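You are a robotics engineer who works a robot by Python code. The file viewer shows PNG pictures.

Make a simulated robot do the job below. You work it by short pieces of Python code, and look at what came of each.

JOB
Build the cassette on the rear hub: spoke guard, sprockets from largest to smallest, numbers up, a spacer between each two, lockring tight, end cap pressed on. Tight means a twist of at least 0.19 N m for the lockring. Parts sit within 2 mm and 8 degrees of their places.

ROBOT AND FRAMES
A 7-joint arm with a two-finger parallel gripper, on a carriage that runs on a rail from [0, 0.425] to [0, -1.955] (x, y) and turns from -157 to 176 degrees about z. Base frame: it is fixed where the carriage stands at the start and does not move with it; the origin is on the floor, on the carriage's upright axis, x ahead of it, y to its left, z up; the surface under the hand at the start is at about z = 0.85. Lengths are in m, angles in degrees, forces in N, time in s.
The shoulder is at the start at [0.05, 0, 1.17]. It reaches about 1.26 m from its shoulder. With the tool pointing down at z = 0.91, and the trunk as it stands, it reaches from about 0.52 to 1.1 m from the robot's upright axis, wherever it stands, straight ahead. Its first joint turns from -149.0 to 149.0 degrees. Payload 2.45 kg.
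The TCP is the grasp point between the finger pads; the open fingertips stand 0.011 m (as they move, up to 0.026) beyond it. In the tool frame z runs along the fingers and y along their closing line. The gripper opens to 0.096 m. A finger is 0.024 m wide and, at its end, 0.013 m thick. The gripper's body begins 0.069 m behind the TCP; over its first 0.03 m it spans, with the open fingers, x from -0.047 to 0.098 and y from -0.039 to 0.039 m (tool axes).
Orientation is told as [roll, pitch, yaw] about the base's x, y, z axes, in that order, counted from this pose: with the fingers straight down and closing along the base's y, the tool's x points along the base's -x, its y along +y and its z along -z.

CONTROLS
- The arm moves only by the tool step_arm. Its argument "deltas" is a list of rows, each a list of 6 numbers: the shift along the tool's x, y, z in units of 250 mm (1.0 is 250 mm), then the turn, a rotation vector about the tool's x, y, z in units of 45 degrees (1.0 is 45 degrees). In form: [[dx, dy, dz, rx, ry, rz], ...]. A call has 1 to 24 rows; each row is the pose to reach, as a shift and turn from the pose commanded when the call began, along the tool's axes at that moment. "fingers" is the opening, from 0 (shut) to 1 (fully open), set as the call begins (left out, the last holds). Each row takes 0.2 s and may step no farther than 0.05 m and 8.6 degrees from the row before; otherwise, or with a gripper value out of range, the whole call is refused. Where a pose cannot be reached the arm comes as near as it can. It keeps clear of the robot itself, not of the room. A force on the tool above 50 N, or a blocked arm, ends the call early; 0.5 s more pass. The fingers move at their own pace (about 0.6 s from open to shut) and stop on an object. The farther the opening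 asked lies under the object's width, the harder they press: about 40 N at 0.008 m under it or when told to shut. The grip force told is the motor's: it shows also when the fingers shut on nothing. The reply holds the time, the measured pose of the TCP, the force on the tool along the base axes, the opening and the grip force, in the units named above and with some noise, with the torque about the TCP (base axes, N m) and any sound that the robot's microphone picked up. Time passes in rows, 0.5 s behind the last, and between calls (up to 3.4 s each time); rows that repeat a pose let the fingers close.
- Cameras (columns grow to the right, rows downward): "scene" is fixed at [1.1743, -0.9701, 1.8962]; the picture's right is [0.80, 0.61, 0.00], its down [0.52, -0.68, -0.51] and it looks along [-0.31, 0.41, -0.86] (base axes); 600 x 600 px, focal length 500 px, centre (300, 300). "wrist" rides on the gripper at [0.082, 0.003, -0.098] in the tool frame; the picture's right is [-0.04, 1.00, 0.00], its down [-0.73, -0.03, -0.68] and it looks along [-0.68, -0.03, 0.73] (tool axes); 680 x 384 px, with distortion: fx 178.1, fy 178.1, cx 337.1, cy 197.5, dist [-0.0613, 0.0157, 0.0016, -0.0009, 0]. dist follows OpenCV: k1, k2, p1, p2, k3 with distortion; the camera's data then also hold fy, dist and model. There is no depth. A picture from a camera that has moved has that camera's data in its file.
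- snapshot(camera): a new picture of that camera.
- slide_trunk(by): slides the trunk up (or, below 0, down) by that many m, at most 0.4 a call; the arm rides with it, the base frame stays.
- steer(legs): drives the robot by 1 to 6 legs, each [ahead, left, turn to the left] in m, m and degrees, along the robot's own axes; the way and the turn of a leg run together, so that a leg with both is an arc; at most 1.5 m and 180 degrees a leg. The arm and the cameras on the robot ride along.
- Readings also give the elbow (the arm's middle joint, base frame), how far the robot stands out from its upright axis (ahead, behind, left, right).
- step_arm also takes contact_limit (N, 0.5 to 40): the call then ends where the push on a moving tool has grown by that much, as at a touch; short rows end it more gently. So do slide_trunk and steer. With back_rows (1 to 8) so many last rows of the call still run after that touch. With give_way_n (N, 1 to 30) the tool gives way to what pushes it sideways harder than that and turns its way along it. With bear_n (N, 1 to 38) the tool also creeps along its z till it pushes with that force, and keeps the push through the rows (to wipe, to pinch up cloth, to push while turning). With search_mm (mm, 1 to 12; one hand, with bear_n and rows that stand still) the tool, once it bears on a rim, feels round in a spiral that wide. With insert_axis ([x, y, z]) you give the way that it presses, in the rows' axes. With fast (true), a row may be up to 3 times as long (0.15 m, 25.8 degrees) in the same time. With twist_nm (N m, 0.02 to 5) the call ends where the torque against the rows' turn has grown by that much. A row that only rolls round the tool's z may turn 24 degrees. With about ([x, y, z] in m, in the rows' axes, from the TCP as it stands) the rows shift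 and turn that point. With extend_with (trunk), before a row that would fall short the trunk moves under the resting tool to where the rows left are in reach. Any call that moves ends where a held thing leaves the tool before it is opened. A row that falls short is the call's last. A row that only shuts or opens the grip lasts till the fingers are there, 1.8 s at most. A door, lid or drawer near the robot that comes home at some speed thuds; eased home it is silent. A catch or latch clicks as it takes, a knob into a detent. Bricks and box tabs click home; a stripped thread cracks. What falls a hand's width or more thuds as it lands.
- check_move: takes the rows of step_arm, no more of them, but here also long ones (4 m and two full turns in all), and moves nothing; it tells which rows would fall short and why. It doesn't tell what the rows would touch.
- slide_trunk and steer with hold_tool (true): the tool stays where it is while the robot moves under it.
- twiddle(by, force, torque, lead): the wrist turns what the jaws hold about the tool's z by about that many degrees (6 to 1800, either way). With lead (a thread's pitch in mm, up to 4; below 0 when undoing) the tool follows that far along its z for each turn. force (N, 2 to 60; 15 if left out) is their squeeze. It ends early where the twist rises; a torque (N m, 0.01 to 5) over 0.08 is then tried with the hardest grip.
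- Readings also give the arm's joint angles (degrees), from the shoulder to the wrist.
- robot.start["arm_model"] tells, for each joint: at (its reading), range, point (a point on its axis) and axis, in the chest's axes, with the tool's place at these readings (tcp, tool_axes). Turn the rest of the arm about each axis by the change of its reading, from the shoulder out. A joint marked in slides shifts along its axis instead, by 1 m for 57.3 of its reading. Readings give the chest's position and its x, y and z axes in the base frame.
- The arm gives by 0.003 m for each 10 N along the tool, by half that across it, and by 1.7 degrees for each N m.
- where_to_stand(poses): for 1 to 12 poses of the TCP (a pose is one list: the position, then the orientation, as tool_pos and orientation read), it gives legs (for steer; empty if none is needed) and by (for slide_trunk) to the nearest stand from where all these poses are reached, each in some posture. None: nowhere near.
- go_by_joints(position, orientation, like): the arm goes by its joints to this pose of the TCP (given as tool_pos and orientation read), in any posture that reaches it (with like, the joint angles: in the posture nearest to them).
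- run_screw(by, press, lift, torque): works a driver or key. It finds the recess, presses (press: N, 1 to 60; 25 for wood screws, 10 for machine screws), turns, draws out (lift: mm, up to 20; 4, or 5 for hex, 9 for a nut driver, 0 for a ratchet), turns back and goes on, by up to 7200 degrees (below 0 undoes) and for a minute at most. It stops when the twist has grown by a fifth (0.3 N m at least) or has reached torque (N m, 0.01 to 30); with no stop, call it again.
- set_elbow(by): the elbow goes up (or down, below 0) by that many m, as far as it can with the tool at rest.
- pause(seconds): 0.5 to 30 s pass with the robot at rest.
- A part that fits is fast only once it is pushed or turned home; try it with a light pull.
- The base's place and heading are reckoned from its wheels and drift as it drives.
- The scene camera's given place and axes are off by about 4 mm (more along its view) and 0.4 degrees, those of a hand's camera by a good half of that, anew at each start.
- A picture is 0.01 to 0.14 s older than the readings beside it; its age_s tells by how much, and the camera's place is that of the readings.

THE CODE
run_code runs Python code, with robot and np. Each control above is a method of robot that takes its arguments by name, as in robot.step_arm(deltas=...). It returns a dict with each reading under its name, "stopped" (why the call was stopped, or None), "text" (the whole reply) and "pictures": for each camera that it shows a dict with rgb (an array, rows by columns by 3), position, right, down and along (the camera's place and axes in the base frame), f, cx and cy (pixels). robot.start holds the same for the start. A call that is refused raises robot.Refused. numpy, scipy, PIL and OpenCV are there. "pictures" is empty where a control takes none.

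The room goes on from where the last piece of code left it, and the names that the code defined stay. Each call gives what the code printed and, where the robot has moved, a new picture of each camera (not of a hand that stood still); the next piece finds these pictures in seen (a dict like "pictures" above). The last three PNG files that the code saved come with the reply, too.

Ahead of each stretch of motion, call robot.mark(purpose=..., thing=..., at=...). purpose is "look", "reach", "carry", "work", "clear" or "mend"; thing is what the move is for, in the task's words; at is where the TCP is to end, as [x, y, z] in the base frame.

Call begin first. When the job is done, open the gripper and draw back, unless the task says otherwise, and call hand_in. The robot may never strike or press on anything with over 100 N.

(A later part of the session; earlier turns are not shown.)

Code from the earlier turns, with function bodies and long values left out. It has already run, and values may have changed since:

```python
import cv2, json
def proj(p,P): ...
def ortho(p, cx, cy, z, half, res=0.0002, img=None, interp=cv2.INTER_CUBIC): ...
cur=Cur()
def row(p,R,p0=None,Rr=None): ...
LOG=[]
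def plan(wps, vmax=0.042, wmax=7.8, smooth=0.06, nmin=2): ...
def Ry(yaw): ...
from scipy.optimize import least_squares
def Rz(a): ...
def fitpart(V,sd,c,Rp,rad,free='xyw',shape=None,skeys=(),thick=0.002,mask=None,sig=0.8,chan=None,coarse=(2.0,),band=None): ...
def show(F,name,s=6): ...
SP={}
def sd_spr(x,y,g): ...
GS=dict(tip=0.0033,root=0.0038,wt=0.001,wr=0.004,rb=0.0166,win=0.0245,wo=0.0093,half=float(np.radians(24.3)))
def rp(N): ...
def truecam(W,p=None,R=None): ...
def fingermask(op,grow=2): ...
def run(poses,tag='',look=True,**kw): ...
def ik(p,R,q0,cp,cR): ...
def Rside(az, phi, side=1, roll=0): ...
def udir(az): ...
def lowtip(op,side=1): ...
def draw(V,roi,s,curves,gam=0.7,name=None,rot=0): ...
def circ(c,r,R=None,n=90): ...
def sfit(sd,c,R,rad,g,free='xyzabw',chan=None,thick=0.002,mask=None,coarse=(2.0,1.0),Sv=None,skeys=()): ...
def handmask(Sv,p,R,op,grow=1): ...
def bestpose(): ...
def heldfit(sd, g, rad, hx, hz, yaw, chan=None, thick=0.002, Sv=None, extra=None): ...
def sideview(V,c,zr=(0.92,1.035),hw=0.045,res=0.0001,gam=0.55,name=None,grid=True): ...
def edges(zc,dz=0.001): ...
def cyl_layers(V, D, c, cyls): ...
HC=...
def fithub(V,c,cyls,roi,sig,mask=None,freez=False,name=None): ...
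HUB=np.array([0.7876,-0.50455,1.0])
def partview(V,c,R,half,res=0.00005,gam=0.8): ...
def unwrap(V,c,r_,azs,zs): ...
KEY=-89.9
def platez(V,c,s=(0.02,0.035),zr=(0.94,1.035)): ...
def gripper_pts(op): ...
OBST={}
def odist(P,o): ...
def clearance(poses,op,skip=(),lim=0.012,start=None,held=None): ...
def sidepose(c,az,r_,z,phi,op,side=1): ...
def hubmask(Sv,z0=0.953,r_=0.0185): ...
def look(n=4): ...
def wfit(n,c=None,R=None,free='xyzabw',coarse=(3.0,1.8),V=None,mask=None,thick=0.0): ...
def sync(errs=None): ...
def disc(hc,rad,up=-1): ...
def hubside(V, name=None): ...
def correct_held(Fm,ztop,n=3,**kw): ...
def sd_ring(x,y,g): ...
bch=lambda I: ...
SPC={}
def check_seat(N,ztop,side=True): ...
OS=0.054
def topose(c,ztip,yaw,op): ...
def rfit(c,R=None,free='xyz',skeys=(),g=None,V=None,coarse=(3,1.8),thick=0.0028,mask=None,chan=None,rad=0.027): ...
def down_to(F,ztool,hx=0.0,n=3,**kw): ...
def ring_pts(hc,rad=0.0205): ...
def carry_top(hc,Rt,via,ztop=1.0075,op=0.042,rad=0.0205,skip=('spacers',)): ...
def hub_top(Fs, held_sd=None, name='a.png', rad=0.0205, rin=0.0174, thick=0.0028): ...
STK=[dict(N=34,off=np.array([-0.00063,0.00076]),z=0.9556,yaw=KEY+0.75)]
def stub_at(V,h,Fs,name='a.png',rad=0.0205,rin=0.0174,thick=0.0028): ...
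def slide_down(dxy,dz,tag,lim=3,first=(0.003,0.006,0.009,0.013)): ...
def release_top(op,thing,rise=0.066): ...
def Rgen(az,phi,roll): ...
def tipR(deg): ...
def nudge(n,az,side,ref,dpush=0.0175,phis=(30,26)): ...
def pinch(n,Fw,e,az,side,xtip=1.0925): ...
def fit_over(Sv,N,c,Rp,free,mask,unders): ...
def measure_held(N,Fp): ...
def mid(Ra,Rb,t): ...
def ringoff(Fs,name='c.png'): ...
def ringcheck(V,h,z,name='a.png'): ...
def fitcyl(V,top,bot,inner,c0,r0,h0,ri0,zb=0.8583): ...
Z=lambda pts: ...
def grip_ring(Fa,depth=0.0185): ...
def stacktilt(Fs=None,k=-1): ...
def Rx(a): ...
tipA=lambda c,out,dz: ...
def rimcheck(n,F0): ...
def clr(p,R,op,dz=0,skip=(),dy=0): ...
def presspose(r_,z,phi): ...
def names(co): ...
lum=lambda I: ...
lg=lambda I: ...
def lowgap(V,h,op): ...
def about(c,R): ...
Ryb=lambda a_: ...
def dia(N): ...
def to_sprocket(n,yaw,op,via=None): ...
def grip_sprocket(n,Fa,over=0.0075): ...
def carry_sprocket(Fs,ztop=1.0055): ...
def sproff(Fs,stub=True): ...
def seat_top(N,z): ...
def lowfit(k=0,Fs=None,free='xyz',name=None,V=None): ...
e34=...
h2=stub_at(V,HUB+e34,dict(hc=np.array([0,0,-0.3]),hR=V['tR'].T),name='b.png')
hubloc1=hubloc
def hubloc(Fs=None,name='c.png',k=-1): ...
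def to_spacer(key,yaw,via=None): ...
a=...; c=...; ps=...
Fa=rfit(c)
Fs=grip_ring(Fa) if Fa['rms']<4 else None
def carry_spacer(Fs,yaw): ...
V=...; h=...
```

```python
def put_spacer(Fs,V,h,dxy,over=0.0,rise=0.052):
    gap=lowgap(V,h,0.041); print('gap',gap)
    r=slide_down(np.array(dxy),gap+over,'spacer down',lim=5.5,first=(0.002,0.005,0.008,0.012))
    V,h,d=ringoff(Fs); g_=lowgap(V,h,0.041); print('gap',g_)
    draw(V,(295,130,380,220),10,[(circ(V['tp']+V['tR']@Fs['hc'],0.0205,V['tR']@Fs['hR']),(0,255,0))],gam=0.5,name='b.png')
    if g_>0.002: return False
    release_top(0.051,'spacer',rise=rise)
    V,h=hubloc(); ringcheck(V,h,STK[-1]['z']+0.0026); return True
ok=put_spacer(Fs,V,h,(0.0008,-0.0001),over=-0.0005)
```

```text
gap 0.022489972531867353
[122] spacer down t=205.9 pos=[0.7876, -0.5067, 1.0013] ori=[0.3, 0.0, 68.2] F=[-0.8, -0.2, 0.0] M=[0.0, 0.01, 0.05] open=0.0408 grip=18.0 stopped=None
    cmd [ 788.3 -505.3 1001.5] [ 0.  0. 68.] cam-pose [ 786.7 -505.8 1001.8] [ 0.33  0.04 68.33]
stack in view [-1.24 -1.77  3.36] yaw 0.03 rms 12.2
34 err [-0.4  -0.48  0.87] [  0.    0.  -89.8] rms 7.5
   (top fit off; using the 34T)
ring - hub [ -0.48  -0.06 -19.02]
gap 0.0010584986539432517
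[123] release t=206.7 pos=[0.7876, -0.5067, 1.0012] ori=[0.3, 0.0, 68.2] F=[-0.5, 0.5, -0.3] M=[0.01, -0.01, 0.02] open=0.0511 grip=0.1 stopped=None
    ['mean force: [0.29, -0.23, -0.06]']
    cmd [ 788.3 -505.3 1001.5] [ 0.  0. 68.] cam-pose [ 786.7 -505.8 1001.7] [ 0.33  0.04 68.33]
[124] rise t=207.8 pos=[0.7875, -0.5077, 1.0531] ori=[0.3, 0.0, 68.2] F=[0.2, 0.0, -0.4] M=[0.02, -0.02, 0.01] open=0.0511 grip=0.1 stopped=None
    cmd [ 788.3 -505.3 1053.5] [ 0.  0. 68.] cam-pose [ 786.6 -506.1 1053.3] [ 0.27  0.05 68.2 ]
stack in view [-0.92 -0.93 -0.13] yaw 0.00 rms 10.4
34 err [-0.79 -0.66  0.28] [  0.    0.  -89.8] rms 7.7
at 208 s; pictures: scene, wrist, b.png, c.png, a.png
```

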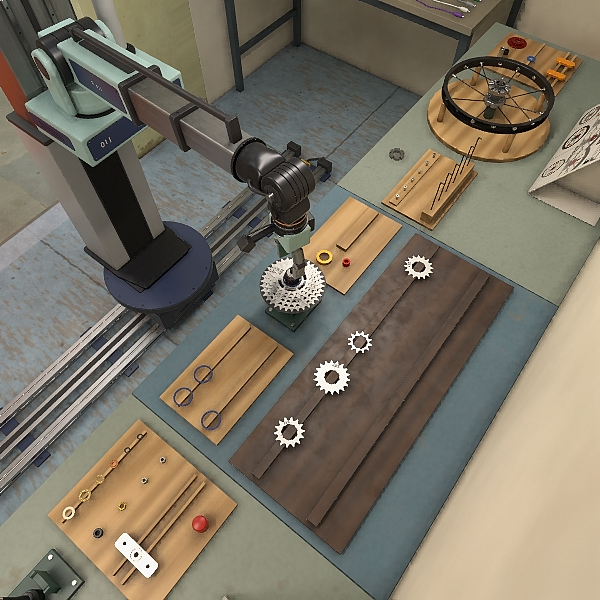

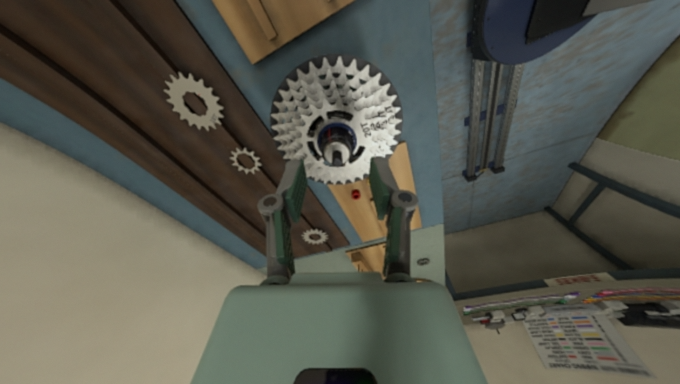

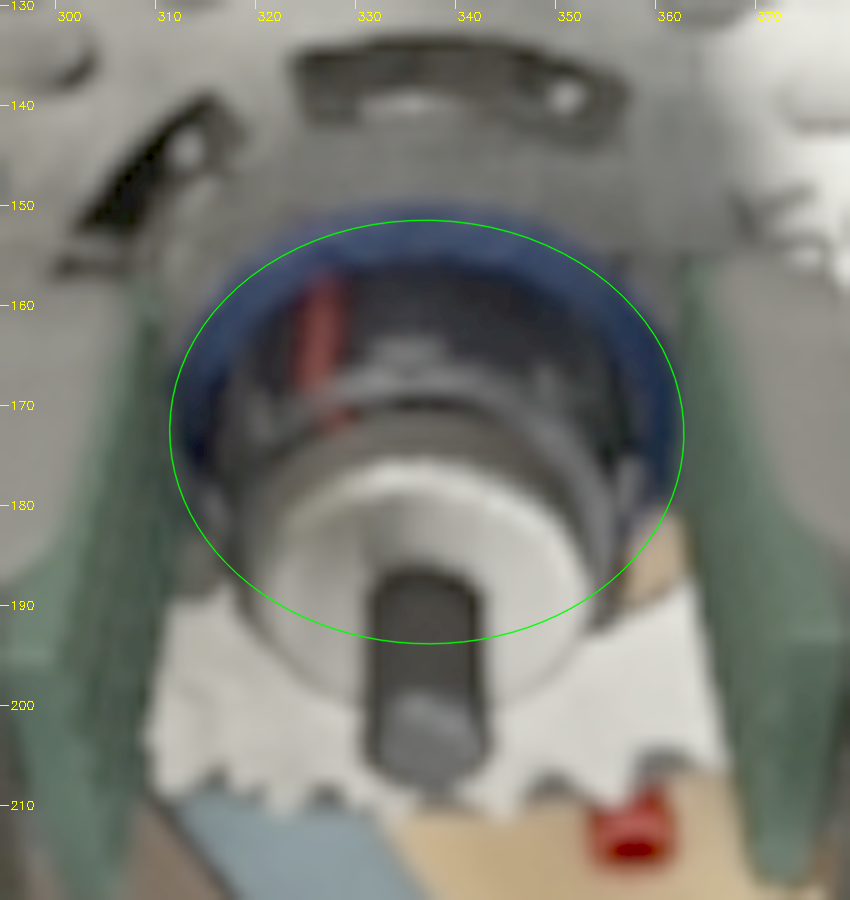

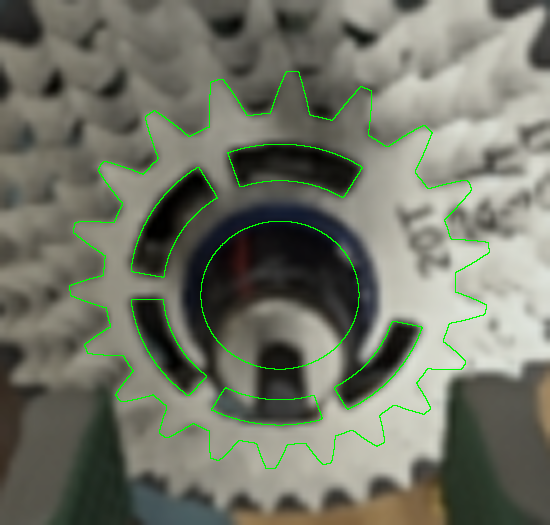

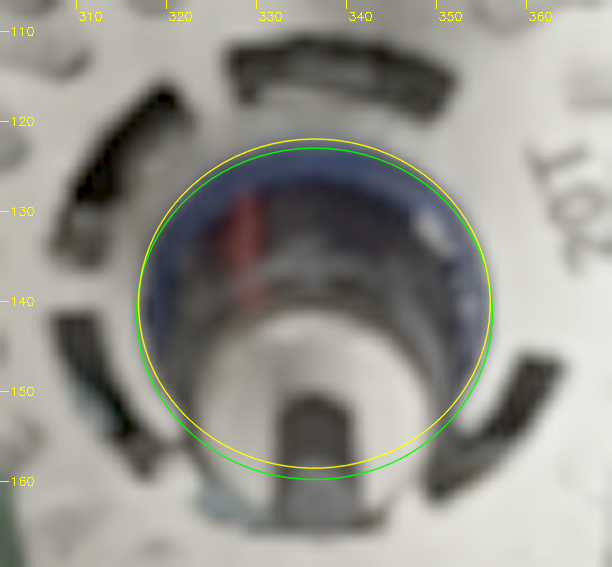

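```python
Fa=to_sprocket('F',58,0.092)
Fs=grip_sprocket('F',Fa) if Fa and Fa['rms']<9 else None
if Fs:
    r=carry_sprocket(Fs)
    V,h,d=sproff(Fs)
```

```text
clearance: {'finger-F': (np.float64(14.6), 8)}
9 rows
every row is in reach
[125] above 18T t=210.1 pos=[0.9715, -0.6021, 0.8982] ori=[0.5, 0.1, 58.1] F=[0.0, 0.2, 0.6] M=[-0.02, 0.01, 0.0] open=0.0919 grip=0.1 stopped=None
    cmd [ 970.8 -601.2  899.2] [ 0.  0. 58.] cam-pose [ 969.8 -601.7  898.5] [ 0.48  0.04 58.13]
F [ 969.81 -603.55  872.48] [  -0.12    0.09 -163.17] vs stored [-0.94 -2.35 -0.21] rms 7.2
in hand [ 1.5838 -1.2061 26.0436]
[126] down round part t=211.1 pos=[0.9706, -0.6032, 0.8824] ori=[0.5, 0.1, 58.1] F=[-0.2, -0.7, 0.2] M=[-0.01, 0.0, 0.01] open=0.0919 grip=0.0 stopped=None
    cmd [ 970.9 -603.2  883.5] [ 0.  0. 58.] cam-pose [ 970.1 -603.5  882.5] [ 0.46  0.12 58.12]
F [ 970.38 -604.18  872.22] [  -0.12    0.07 -163.22] vs stored [-0.38 -2.98 -0.47] rms 6.8
in hand [ 0.3772 -0.691  10.2774] want z 10.415926298592407
[127] grip t=212.0 pos=[0.9705, -0.6033, 0.8827] ori=[0.5, 0.1, 58.1] F=[0.3, 0.3, 1.1] M=[-0.03, -0.03, 0.04] open=0.0803 grip=27.5 stopped=None
    ['mean force: [0.01, 0.02, 0.5]']
    cmd [ 970.9 -603.2  883.5] [ 0.  0. 58.] cam-pose [ 970.  -603.5  882.7] [ 0.42  0.12 58.12]
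F [ 969.67 -603.75  872.27] [  -0.16   -0.48 -163.04] vs stored [-1.09 -2.55 -0.41] rms 7.0
in hand [ 0.3433  0.1255 10.4397]
clearance: {'held-railN': (np.float64(2.9), 0), 'finger-board': (np.float64(10.6), 0)}
yaw 131.25713491694432 16 rows
every row is in reach
[128] 18T over hub t=215.7 pos=[0.7876, -0.5065, 1.0167] ori=[0.2, -0.3, 131.1] F=[0.3, -0.5, -0.1] M=[-0.02, -0.02, -0.01] open=0.0803 grip=27.4 stopped=None
    cmd [ 787.5 -504.2 1015.9] [  0.     0.   131.26] cam-pose [ 787.8 -506.  1015.5] [  0.15  -0.35 131.19]
stack in view [ 1.32 -1.06 -1.68] yaw -0.13 rms 7.6
34 err [ 1.45 -1.14 -0.43] [  0.    0.  -89.8] rms 7.2
held moved by [-0.31  0.4  -0.83] ori [ -0.9    0.45 -90.02] rms 14.2
sprocket - hub [-1.16 -0.7   6.11] yaw err -0.06
at 216 s; pictures: scene, wrist, c.png, a.png, b.png
```

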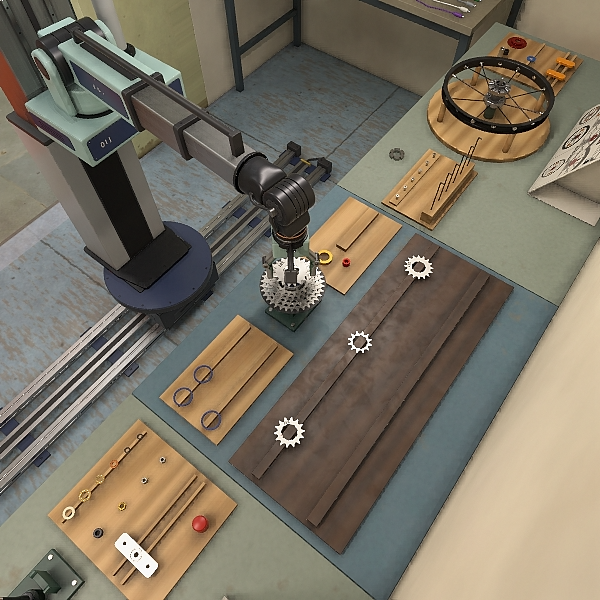

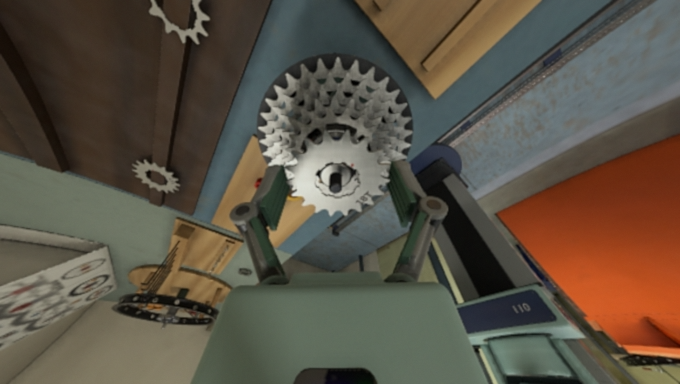

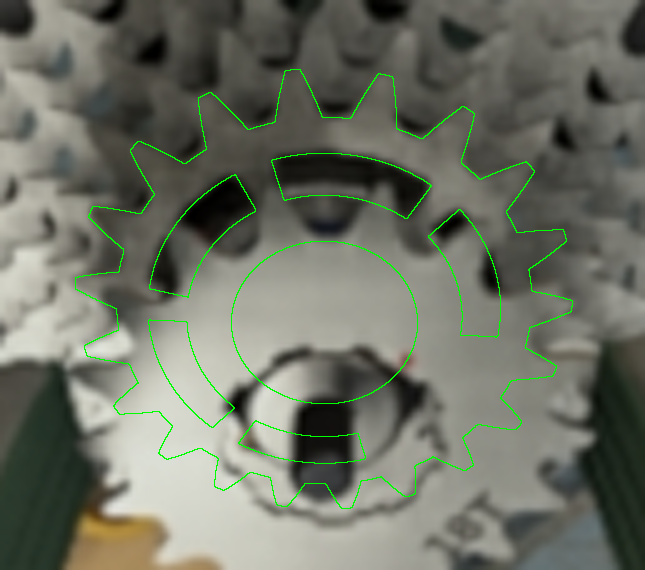

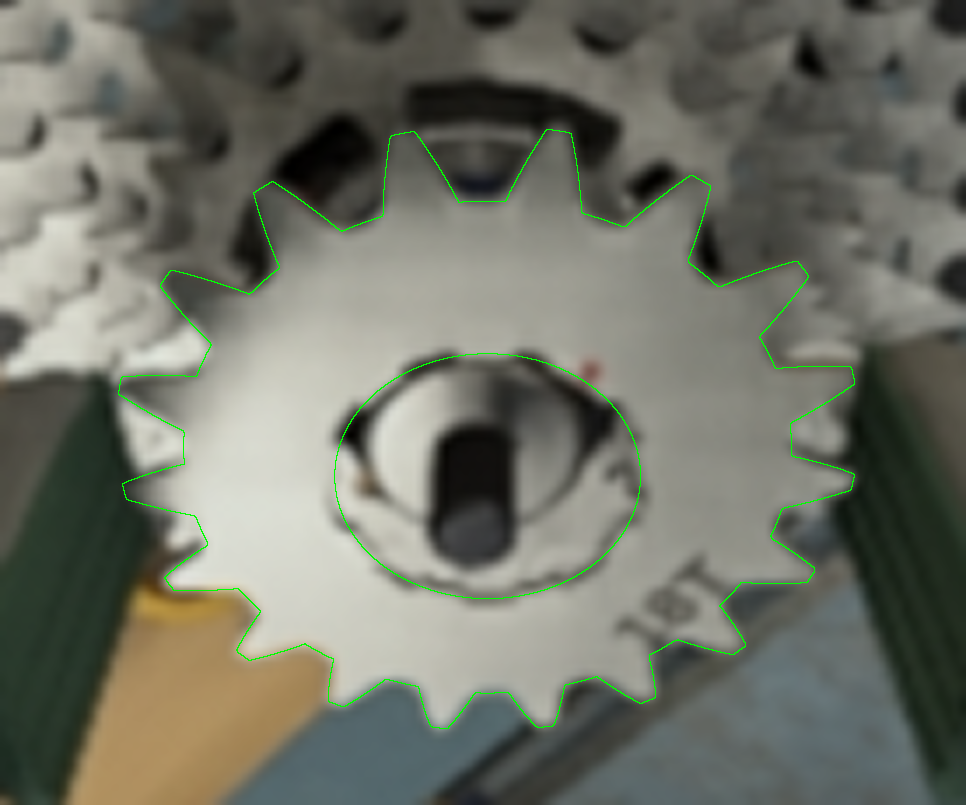

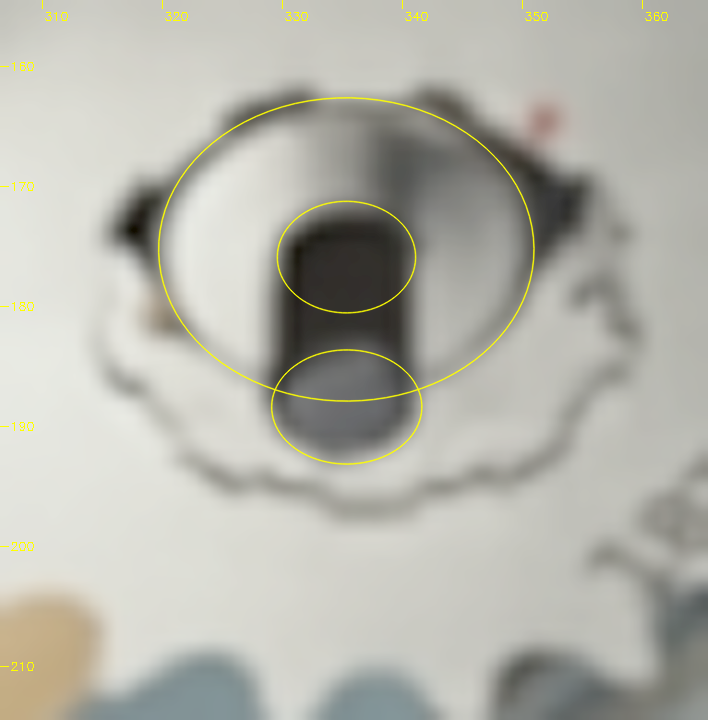

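```python
def put_sprocket(Fs,V,h,dxy,z,over=-0.0003,rise=0.055):
    N=SP[Fs['n']]['N']; gap=lowgap(V,h,Fs['op']); print('gap',gap)
    r=slide_down(np.array(dxy),gap+over,'%dT down'%N,lim=5.5,first=(0.003,0.007,0.010,0.013))
    V,h,d=sproff(Fs); g_=lowgap(V,h,Fs['op']); print('gap',g_)
    if g_>0.002: return False
    release_top(min(0.096,Fs['op']+0.010),'sprocket (%d teeth)'%N,rise=rise)
    seat_top(N,z); return True
def seat_top(N,z):
    STK.append(dict(N=N,off=np.zeros(2),z=z,yaw=KEY)); OBST['stack%d'%len(STK)]=('c',HUB[:2],dia(N)/2,z-0.005,z+0.0002)
    F1=stacktilt(); show(F1,'a.png',8); e0=lowfit(0); print('top vs 34T, off the model by',((F1['c']-np.r_[HUB[:2],z]-e0)*1000).round(2)); STK[-1]['yaw']=F1['ori'][2]
ok=put_sprocket(Fs,V,h,(0.0011,0.0002),0.9782,rise=0.058)
```

```text
gap 0.02490844198767428
[129] 18T down t=217.5 pos=[0.7871, -0.5065, 0.991] ori=[0.0, -0.3, 131.1] F=[0.1, 1.1, 0.0] M=[0.04, -0.03, -0.04] open=0.0803 grip=27.9 stopped=None
    cmd [ 788.6 -504.   991.3] [  0.     0.   131.26] cam-pose [ 788.8 -506.5  992.2] [  0.08  -0.39 131.19]
stack in view [ 3.17 -7.51  4.88] yaw 0.46 rms 10.1
34 err [ 1.07 -1.78  1.13] [  0.    0.  -89.8] rms 7.4
   (top fit off; using the 34T)
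held moved by [0.14 0.25 0.07] ori [ -0.3    1.15 -90.56] rms 11.2
sprocket - hub [  0.23  -0.46 -19.41] yaw err -0.07
gap -0.0005495729073460298
[130] release t=218.3 pos=[0.787, -0.5067, 0.9909] ori=[-0.1, -0.3, 131.1] F=[0.4, 0.3, 1.0] M=[0.01, 0.01, 0.03] open=0.0897 grip=0.1 stopped=None
    ['mean force: [0.65, 0.49, 0.27]']
    cmd [ 788.6 -504.   991.3] [  0.     0.   131.26] cam-pose [ 788.7 -506.8  992. ] [  0.07  -0.38 131.16]
[131] rise t=219.4 pos=[0.7897, -0.505, 1.0508] ori=[-0.1, -0.3, 131.1] F=[-0.6, 0.0, -0.1] M=[0.0, 0.03, -0.01] open=0.0897 grip=0.0 stopped=None
    cmd [ 788.6 -504.  1049.3] [  0.     0.   131.26] cam-pose [ 790.8 -503.3 1050.9] [ -0.06  -0.26 131.1 ]
18 free fit [ 1.99 -0.83  2.12] [  1.44   1.25 -89.99] rms 9.8
34 err [ 1.96 -0.76  2.16] [  0.    0.  -89.8] rms 8.4
top vs 34T, off the model by [ 0.03 -0.07 -0.04]
at 219 s; pictures: scene, wrist, c.png, b.png, a.png
```

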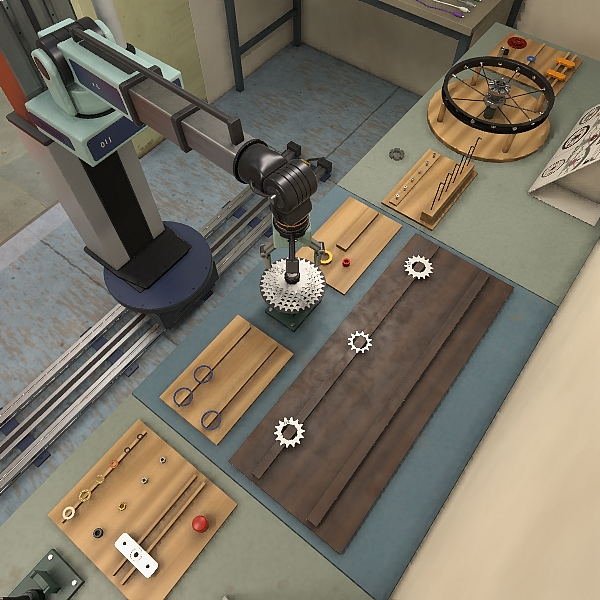

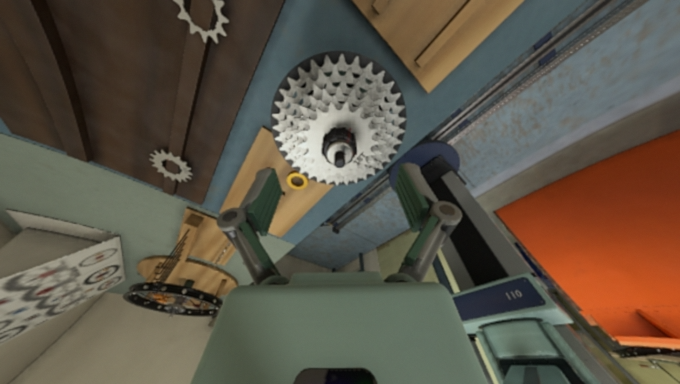

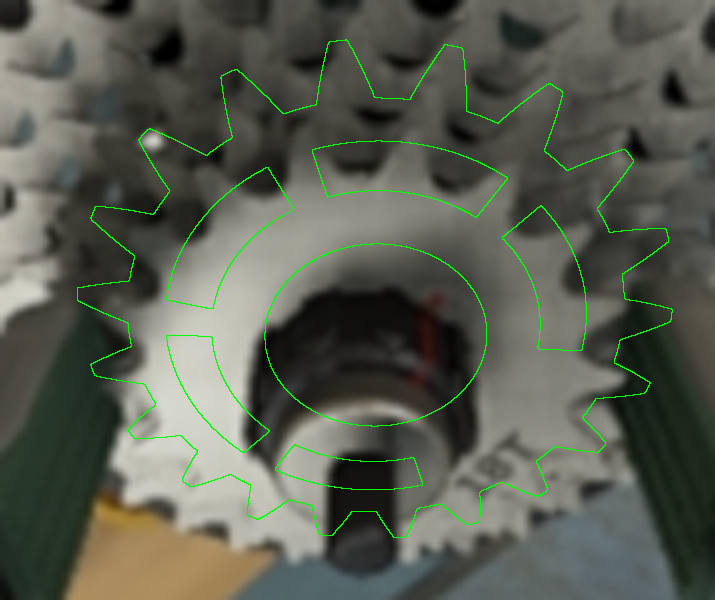

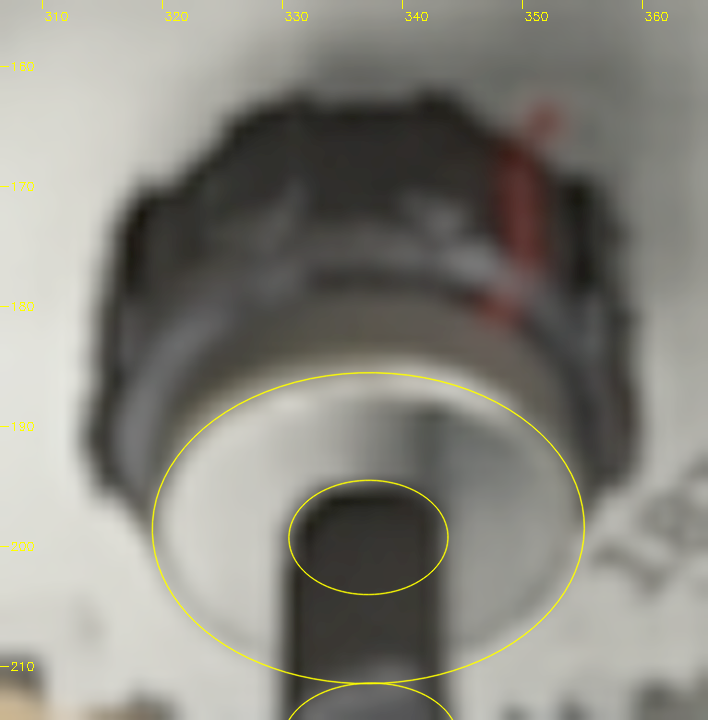

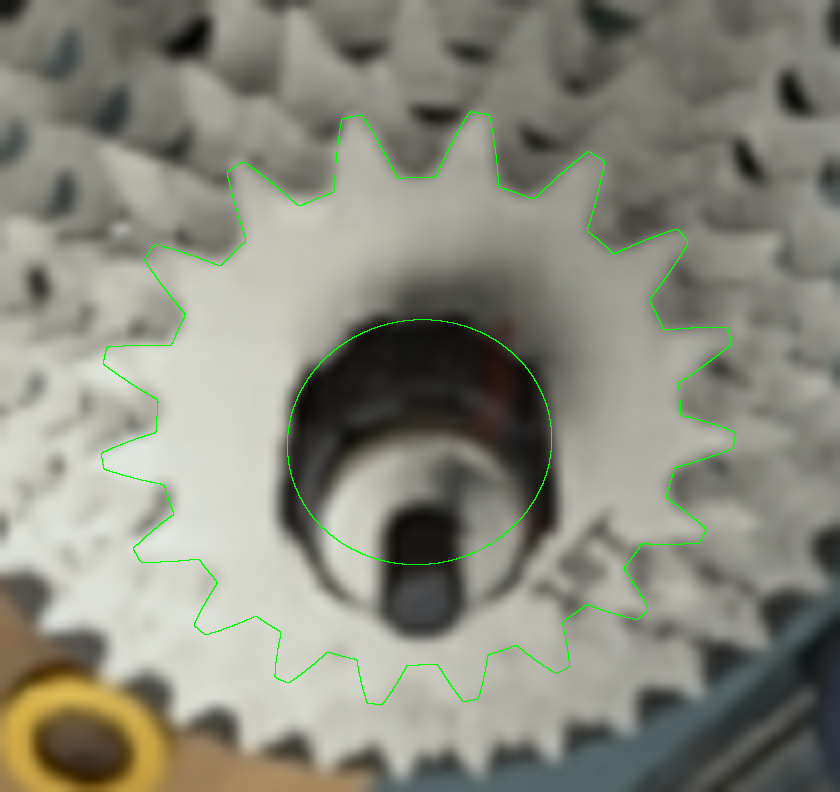

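```python
def fetch_spacer(key,yaw,yawh):
    a=topose(SPC[key],0.888,yaw,OS); u=np.r_[(a[0]-cur.p)[:2],0]; u/=np.linalg.norm(u)
    o=to_spacer(key,yaw,via=[(cur.p+u*0.025+[0,0,0.010],mid(cur.R,a[1],0.1)),(cur.p+u*0.12+[0,0,-0.003],mid(cur.R,a[1],0.45)),(a[0]-u*0.012+[0,0,0.045],mid(cur.R,a[1],0.93))])
    if o is None: return None
    ps,c,a=o
    robot.mark(purpose='reach',thing='spacer',at=list(a[0]-[0,0,0.021]))
    run(ps,'to spacer '+key,fingers=OS/0.096)
    Fa=rfit(c); show(Fa,'b.png',8)
    Fs=grip_ring(Fa) if Fa['rms']<4 else None
    if Fs: carry_spacer(Fs,yawh)
    return Fs
Fs=fetch_spacer('n3',95,90)
if Fs: V,h,d=ringoff(Fs)
```

```text
clearance: {'finger-spacers': (np.float64(14.0), 9)}
10 rows
every row is in reach
[132] to spacer n3 t=221.8 pos=[0.742, -0.7692, 0.9136] ori=[0.2, -0.2, 94.9] F=[-1.1, -0.5, -0.5] M=[0.0, 0.01, -0.01] open=0.0538 grip=0.0 stopped=None
    cmd [ 743.5 -767.1  912.2] [ 0.  0. 95.] cam-pose [ 739.6 -769.9  912.4] [ 0.26 -0.07 95.11]
 [ 740.82 -757.26  851.74] [0. 0. 0.] rms 5.32 {'ro': 20.5, 'ri': 17.4}
   in hand [-12.4   -2.59  60.65]
at 222 s; pictures: scene, wrist, b.png
```

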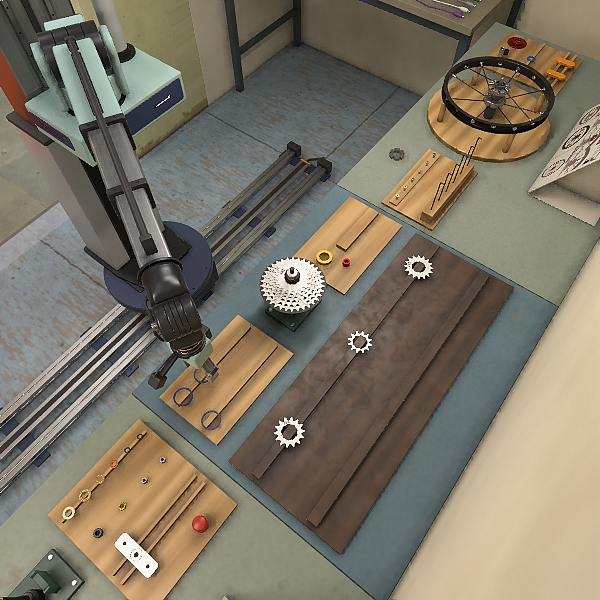

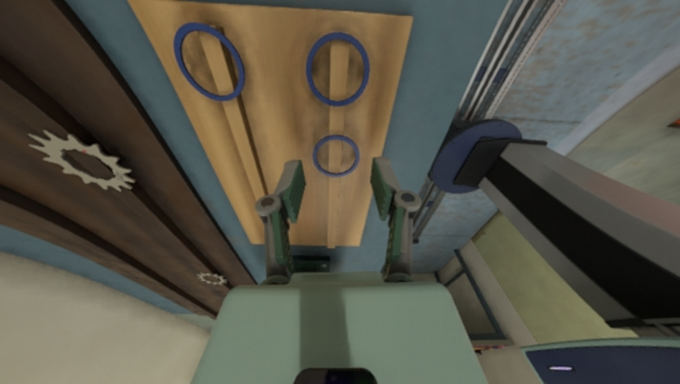

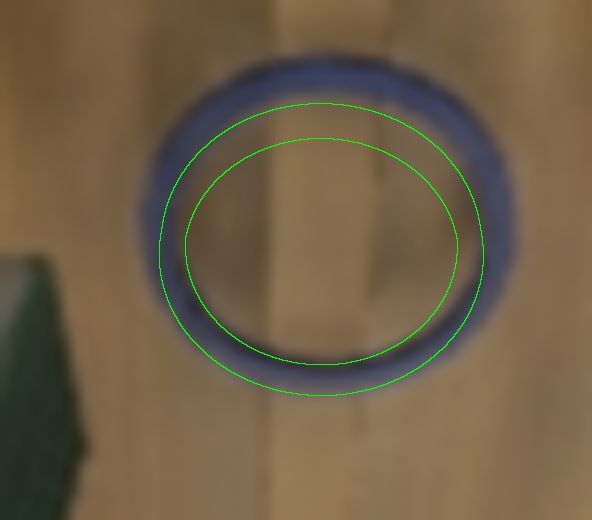

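```python
def ringinit(c,z=0.8727):
    V=truecam(cur.W); im=ortho(V,c[0],c[1],z,0.032,0.0005).astype(float); b=(im[...,2]-im[...,0])>8
    b&=ortho(V,c[0],c[1],z,0.032,0.0005,img=fingermask(V['opening'])*255)>200
    ii,jj=np.nonzero(b); P=np.stack([c[0]+0.032-(ii+.5)*0.0005,c[1]+0.032-(jj+.5)*0.0005],1)
    s=least_squares(lambda x:(np.linalg.norm(P-x,axis=1)-0.019)*1000,c[:2],loss='cauchy',f_scale=2); return np.r_[s.x,z]
c=ringinit(SPC['n3']); print(c)
Fa=rfit(c,coarse=(2,)); show(Fa,'b.png',8)
Fs=grip_ring(Fa) if Fa['rms']<3.6 and abs(Fa['c'][2]-0.8725)<0.003 else None
if Fs:
    carry_spacer(Fs,90); V,h,d=ringoff(Fs)
```

```text
[ 0.7406 -0.7734  0.8727]
 [ 740.49 -771.84  871.35] [0. 0. 0.] rms 2.49 {'ro': 20.5, 'ri': 17.4}
   in hand [ 2.07 -0.87 41.03]
[133] down round part t=222.9 pos=[0.7422, -0.7706, 0.8898] ori=[0.2, -0.1, 94.9] F=[-0.5, 0.2, -0.5] M=[-0.01, -0.01, 0.01] open=0.0538 grip=0.1 stopped=None
    cmd [ 744.5 -769.1  889.7] [ 0.  0. 95.] cam-pose [ 743.4 -770.8  891. ] [ 0.24 -0.17 94.98]
 [ 742.64 -771.04  872.53] [0.08 0.02 0.  ] rms 2.71 {'ro': 20.5, 'ri': 17.4}
   in hand [ 0.22  0.74 18.5 ]
[134] grip t=223.8 pos=[0.742, -0.7705, 0.8897] ori=[0.2, -0.1, 94.9] F=[0.1, -0.6, -0.1] M=[0.0, 0.02, 0.0] open=0.0414 grip=19.8 stopped=None
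    ['mean force: [0.15, 0.05, 0.36]']
    cmd [ 744.5 -769.1  889.7] [ 0.  0. 95.] cam-pose [ 743.3 -770.8  890.9] [ 0.23 -0.16 94.99]
 [ 743.08 -770.73  871.84] [ 0.68 -0.07 -0.  ] rms 2.80 {'ro': 20.5, 'ri': 17.4}
   in hand [-0.06  0.17 19.07]
clearance: {'held-hub': (np.float64(3.0), 13), 'finger-hub': (np.float64(3.3), 13), 'finger-board3': (np.float64(8.7), 0), 'held-axle': (np.float64(10.3), 9)}
[135] spacer over hub t=227.2 pos=[0.7875, -0.5068, 1.0224] ori=[0.2, 0.1, 90.0] F=[-0.2, 0.6, 0.9] M=[0.0, 0.0, 0.02] open=0.0414 grip=19.8 stopped=None
    cmd [ 787.8 -504.6 1022.6] [ 0.  0. 90.] cam-pose [ 786.3 -508.2 1021.3] [ 0.03  0.09 89.93]
stack in view [-0.38 -2.79 -0.36] yaw -0.51 rms 11.2
34 err [-0.72 -2.38 -0.08] [  0.    0.  -89.8] rms 7.9
ring - hub [-0.97 -1.    2.42]
at 227 s; pictures: scene, wrist, b.png, a.png, c.png
```

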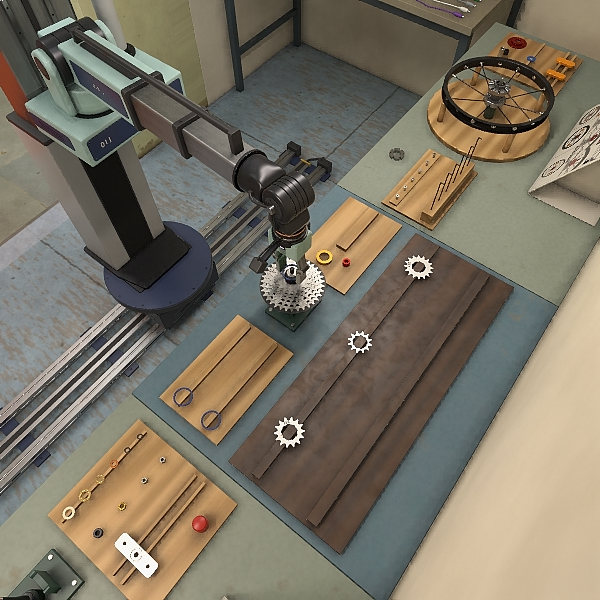

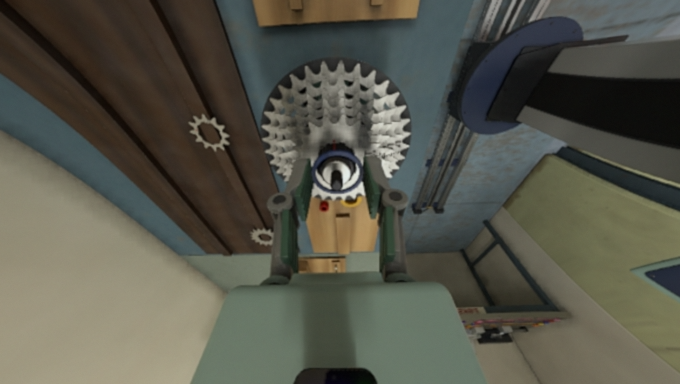

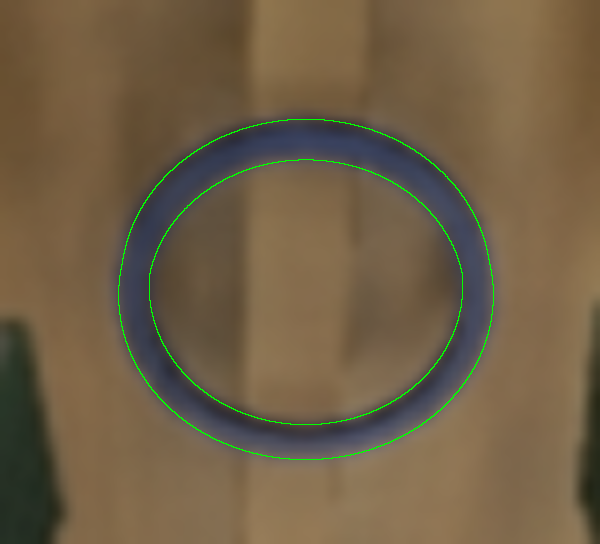

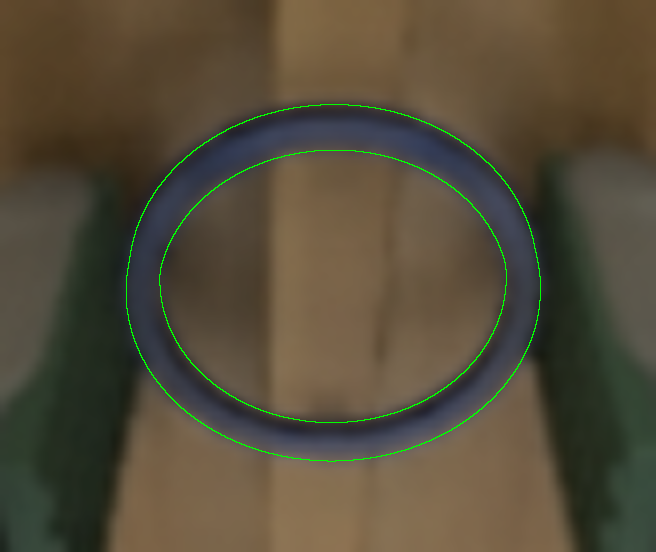

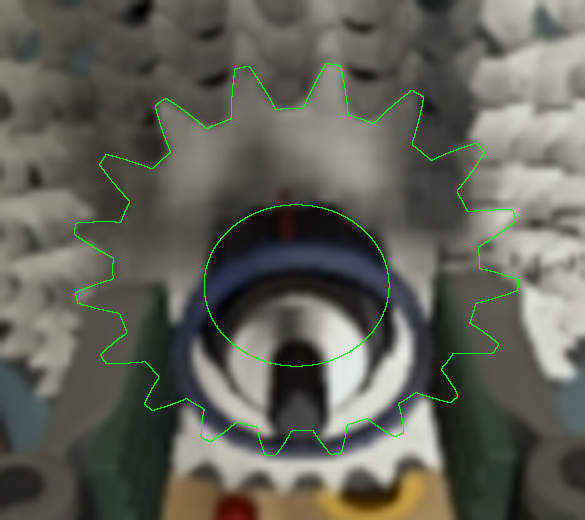

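```python
ok=put_spacer(Fs,V,h,(0.00095,0.0004),over=0.0,rise=0.048)
```

```text
gap 0.01725194086572379
[136] spacer down t=228.8 pos=[0.7879, -0.5054, 1.0052] ori=[0.2, 0.1, 90.0] F=[0.7, 0.0, 0.5] M=[-0.01, -0.04, -0.01] open=0.0414 grip=19.8 stopped=None
    cmd [ 788.7 -504.2 1005.3] [ 0.  0. 90.] cam-pose [ 786.7 -505.8 1006.3] [ 0.09  0.09 89.91]
stack in view [-1.19 -1.79  0.77] yaw 0.15 rms 9.5
34 err [-1.24 -1.51  1.57] [  0.    0.  -89.8] rms 8.2
ring - hub [  0.09   0.47 -13.98]
gap 0.0008223729472492947
[137] release t=229.6 pos=[0.7878, -0.5053, 1.0052] ori=[0.2, 0.1, 90.0] F=[-0.2, -0.4, -0.4] M=[0.0, 0.02, -0.02] open=0.0504 grip=0.1 stopped=None
    ['mean force: [-0.11, -0.4, -0.19]']
    cmd [ 788.7 -504.2 1005.3] [ 0.  0. 90.] cam-pose [ 786.7 -505.7 1006.3] [ 0.08  0.1  89.92]
[138] rise t=230.7 pos=[0.7871, -0.507, 1.0531] ori=[0.2, 0.1, 90.0] F=[0.3, -0.6, 0.3] M=[0.01, -0.01, 0.0] open=0.0504 grip=0.0 stopped=None
    cmd [ 788.7 -504.2 1053.3] [ 0.  0. 90.] cam-pose [ 787.9 -506.2 1053.5] [-0.04  0.15 90.14]
stack in view [ 0.98 -1.39  0.31] yaw 0.23 rms 11.4
34 err [ 1.16 -1.41  1.3 ] [  0.    0.  -89.8] rms 8.3
at 231 s; pictures: scene, wrist, b.png, c.png, a.png
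```

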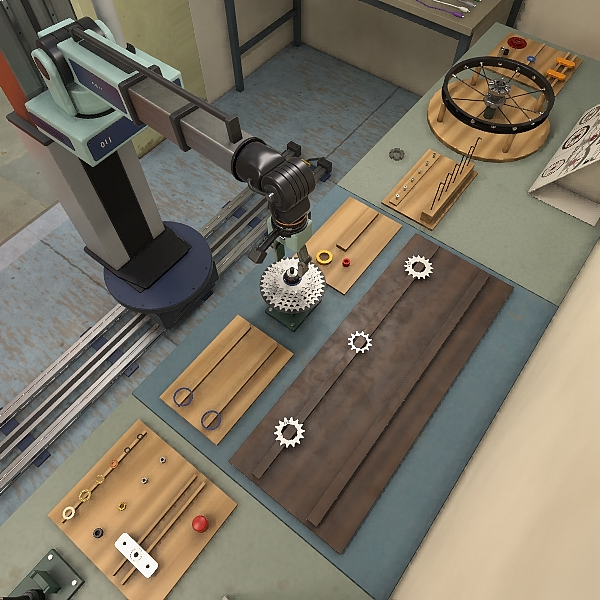

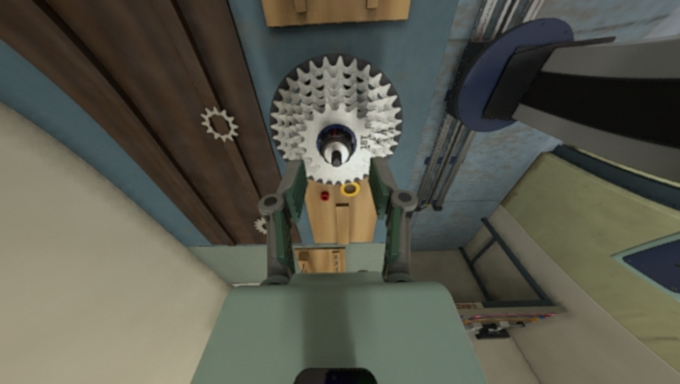

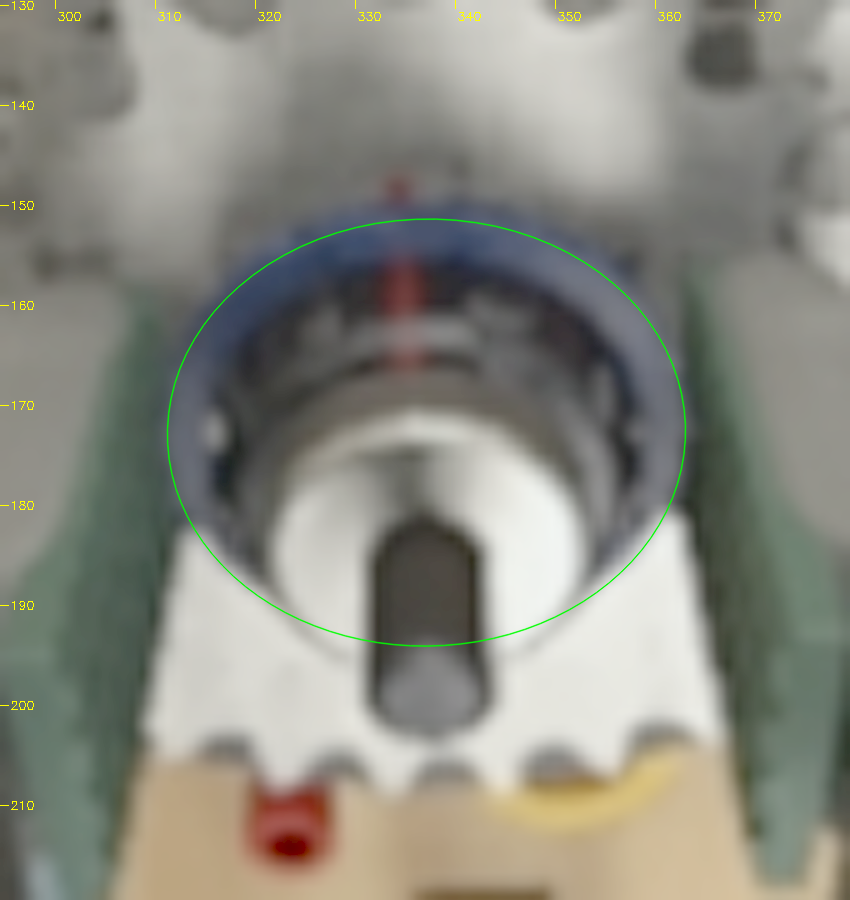

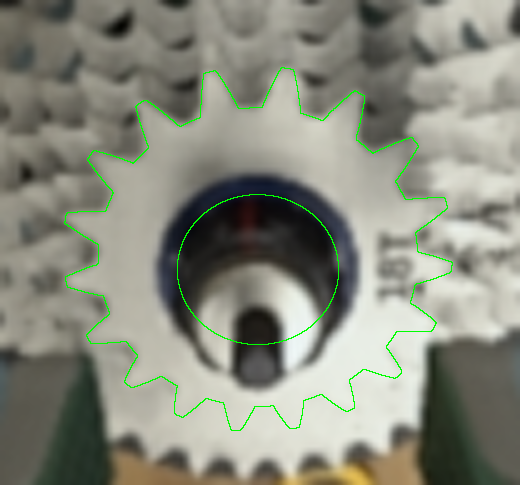

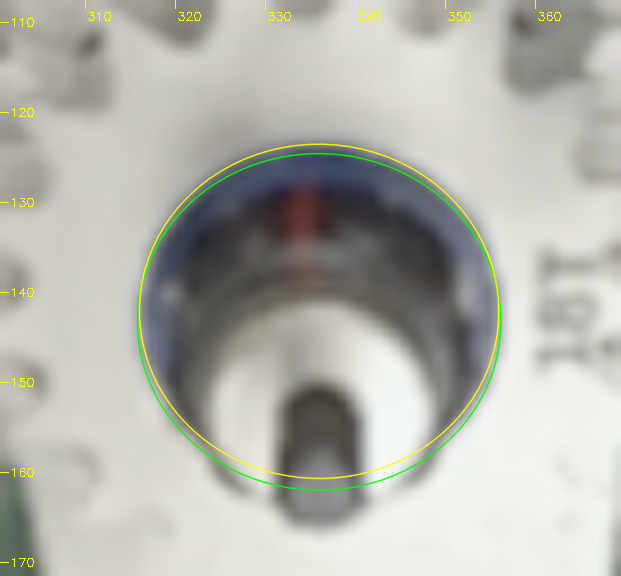

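```python
def dotangle(F):
    V=F['V']; A_=np.radians(np.arange(0,360,1.0)); best=None
    I=V['rgb'].astype(np.float32); red=I[...,0]-0.5*(I[...,1]+I[...,2])
    for r_ in (0.017,0.018,0.019,0.020):
        uv=proj(V,F['c']+np.stack([r_*np.cos(A_),r_*np.sin(A_),0*A_],1)@F['R'].T).astype(np.float32)
        s=cv2.remap(red,uv[None,:,0],uv[None,:,1],cv2.INTER_CUBIC)[0]; s=s-np.median(s); k=s.argmax()
        if best is None or s[k]>best[0]: best=(s[k],(k+180)%360-180,r_)
    print('dot: strength %.1f at %d deg in the part frame, r %.3f'%best); return best
Fa=to_sprocket('G',98,0.084)
dt=dotangle(Fa)
Fs=grip_sprocket('G',Fa) if Fa and Fa['rms']<9 and abs(dt[1]-4.5)<6 else None
if Fs:
    r=carry_sprocket(Fs)
    V,h,d=sproff(Fs)
```

```text
clearance: {'finger-G': (np.float64(14.6), 11)}
12 rows
every row is in reach
[139] above 16T t=233.6 pos=[0.9692, -0.2352, 0.9033] ori=[0.2, 0.1, 97.7] F=[0.6, 0.2, 0.5] M=[-0.04, 0.02, 0.02] open=0.0837 grip=0.1 stopped=None
    cmd [ 970.8 -235.4  902.4] [ 0.  0. 98.] cam-pose [ 969.2 -234.1  903.2] [ 0.14 -0.01 97.8 ]
G [ 973.58 -235.46  871.75] [  0.02   0.32 -69.91] vs stored [ 2.82 -0.1  -0.94] rms 7.9
in hand [ 1.9855 -4.2273 31.4554]
dot: strength 27.2 at 5 deg in the part frame, r 0.018
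[140] down round part t=234.6 pos=[0.9738, -0.2374, 0.8835] ori=[0.1, 0.1, 97.7] F=[0.4, -0.6, 0.5] M=[-0.04, 0.03, 0.03] open=0.0837 grip=0.1 stopped=None
    cmd [ 975.2 -236.7  883.8] [ 0.  0. 98.] cam-pose [ 974.3 -237.3  883.9] [ 0.11  0.03 97.85]
G [ 973.52 -235.9   872.71] [ -0.04   0.25 -69.89] vs stored [ 2.75 -0.54  0.03] rms 8.4
in hand [-1.5377  0.5496 11.2338] want z 12.85137077789205
[141] grip t=235.5 pos=[0.9734, -0.2373, 0.8838] ori=[0.1, 0.1, 97.7] F=[-0.7, 0.4, 1.2] M=[0.02, 0.03, 0.01] open=0.0702 grip=24.2 stopped=None
    ['mean force: [0.09, 0.06, 0.69]']
    cmd [ 975.2 -236.7  883.8] [ 0.  0. 98.] cam-pose [ 973.9 -237.2  884.2] [ 0.1   0.04 97.84]
G [ 973.59 -236.07  872.74] [ -0.1    0.25 -69.72] vs stored [ 2.83 -0.71  0.06] rms 8.7
in hand [-1.2192  0.1533 11.4953]
clearance: {'held-railN': (np.float64(2.3), 0), 'finger-board': (np.float64(8.1), 0)}
yaw 77.65569098831831 16 rows
every row is in reach
[142] 16T over hub t=239.1 pos=[0.7884, -0.5069, 1.0161] ori=[0.4, 0.0, 78.0] F=[0.0, 0.1, 0.1] M=[-0.05, -0.02, -0.01] open=0.0702 grip=23.5 stopped=None
    cmd [ 787.5 -505.8 1017. ] [ 0.    0.   77.66] cam-pose [ 787.3 -508.4 1015.9] [ 0.39  0.16 77.9 ]
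stack in view [-0.26 -2.35 -1.25] yaw 0.60 rms 7.1
34 err [-0.07 -2.25  0.12] [  0.    0.  -89.8] rms 7.1
   (top fit off; using the 34T)
held moved by [0.03 0.1  0.07] ori [ -0.6    0.23 -89.61] rms 12.9
sprocket - hub [-0.19 -0.37  4.24] yaw err 0.24
at 239 s; pictures: scene, wrist, c.png, a.png, b.png
```

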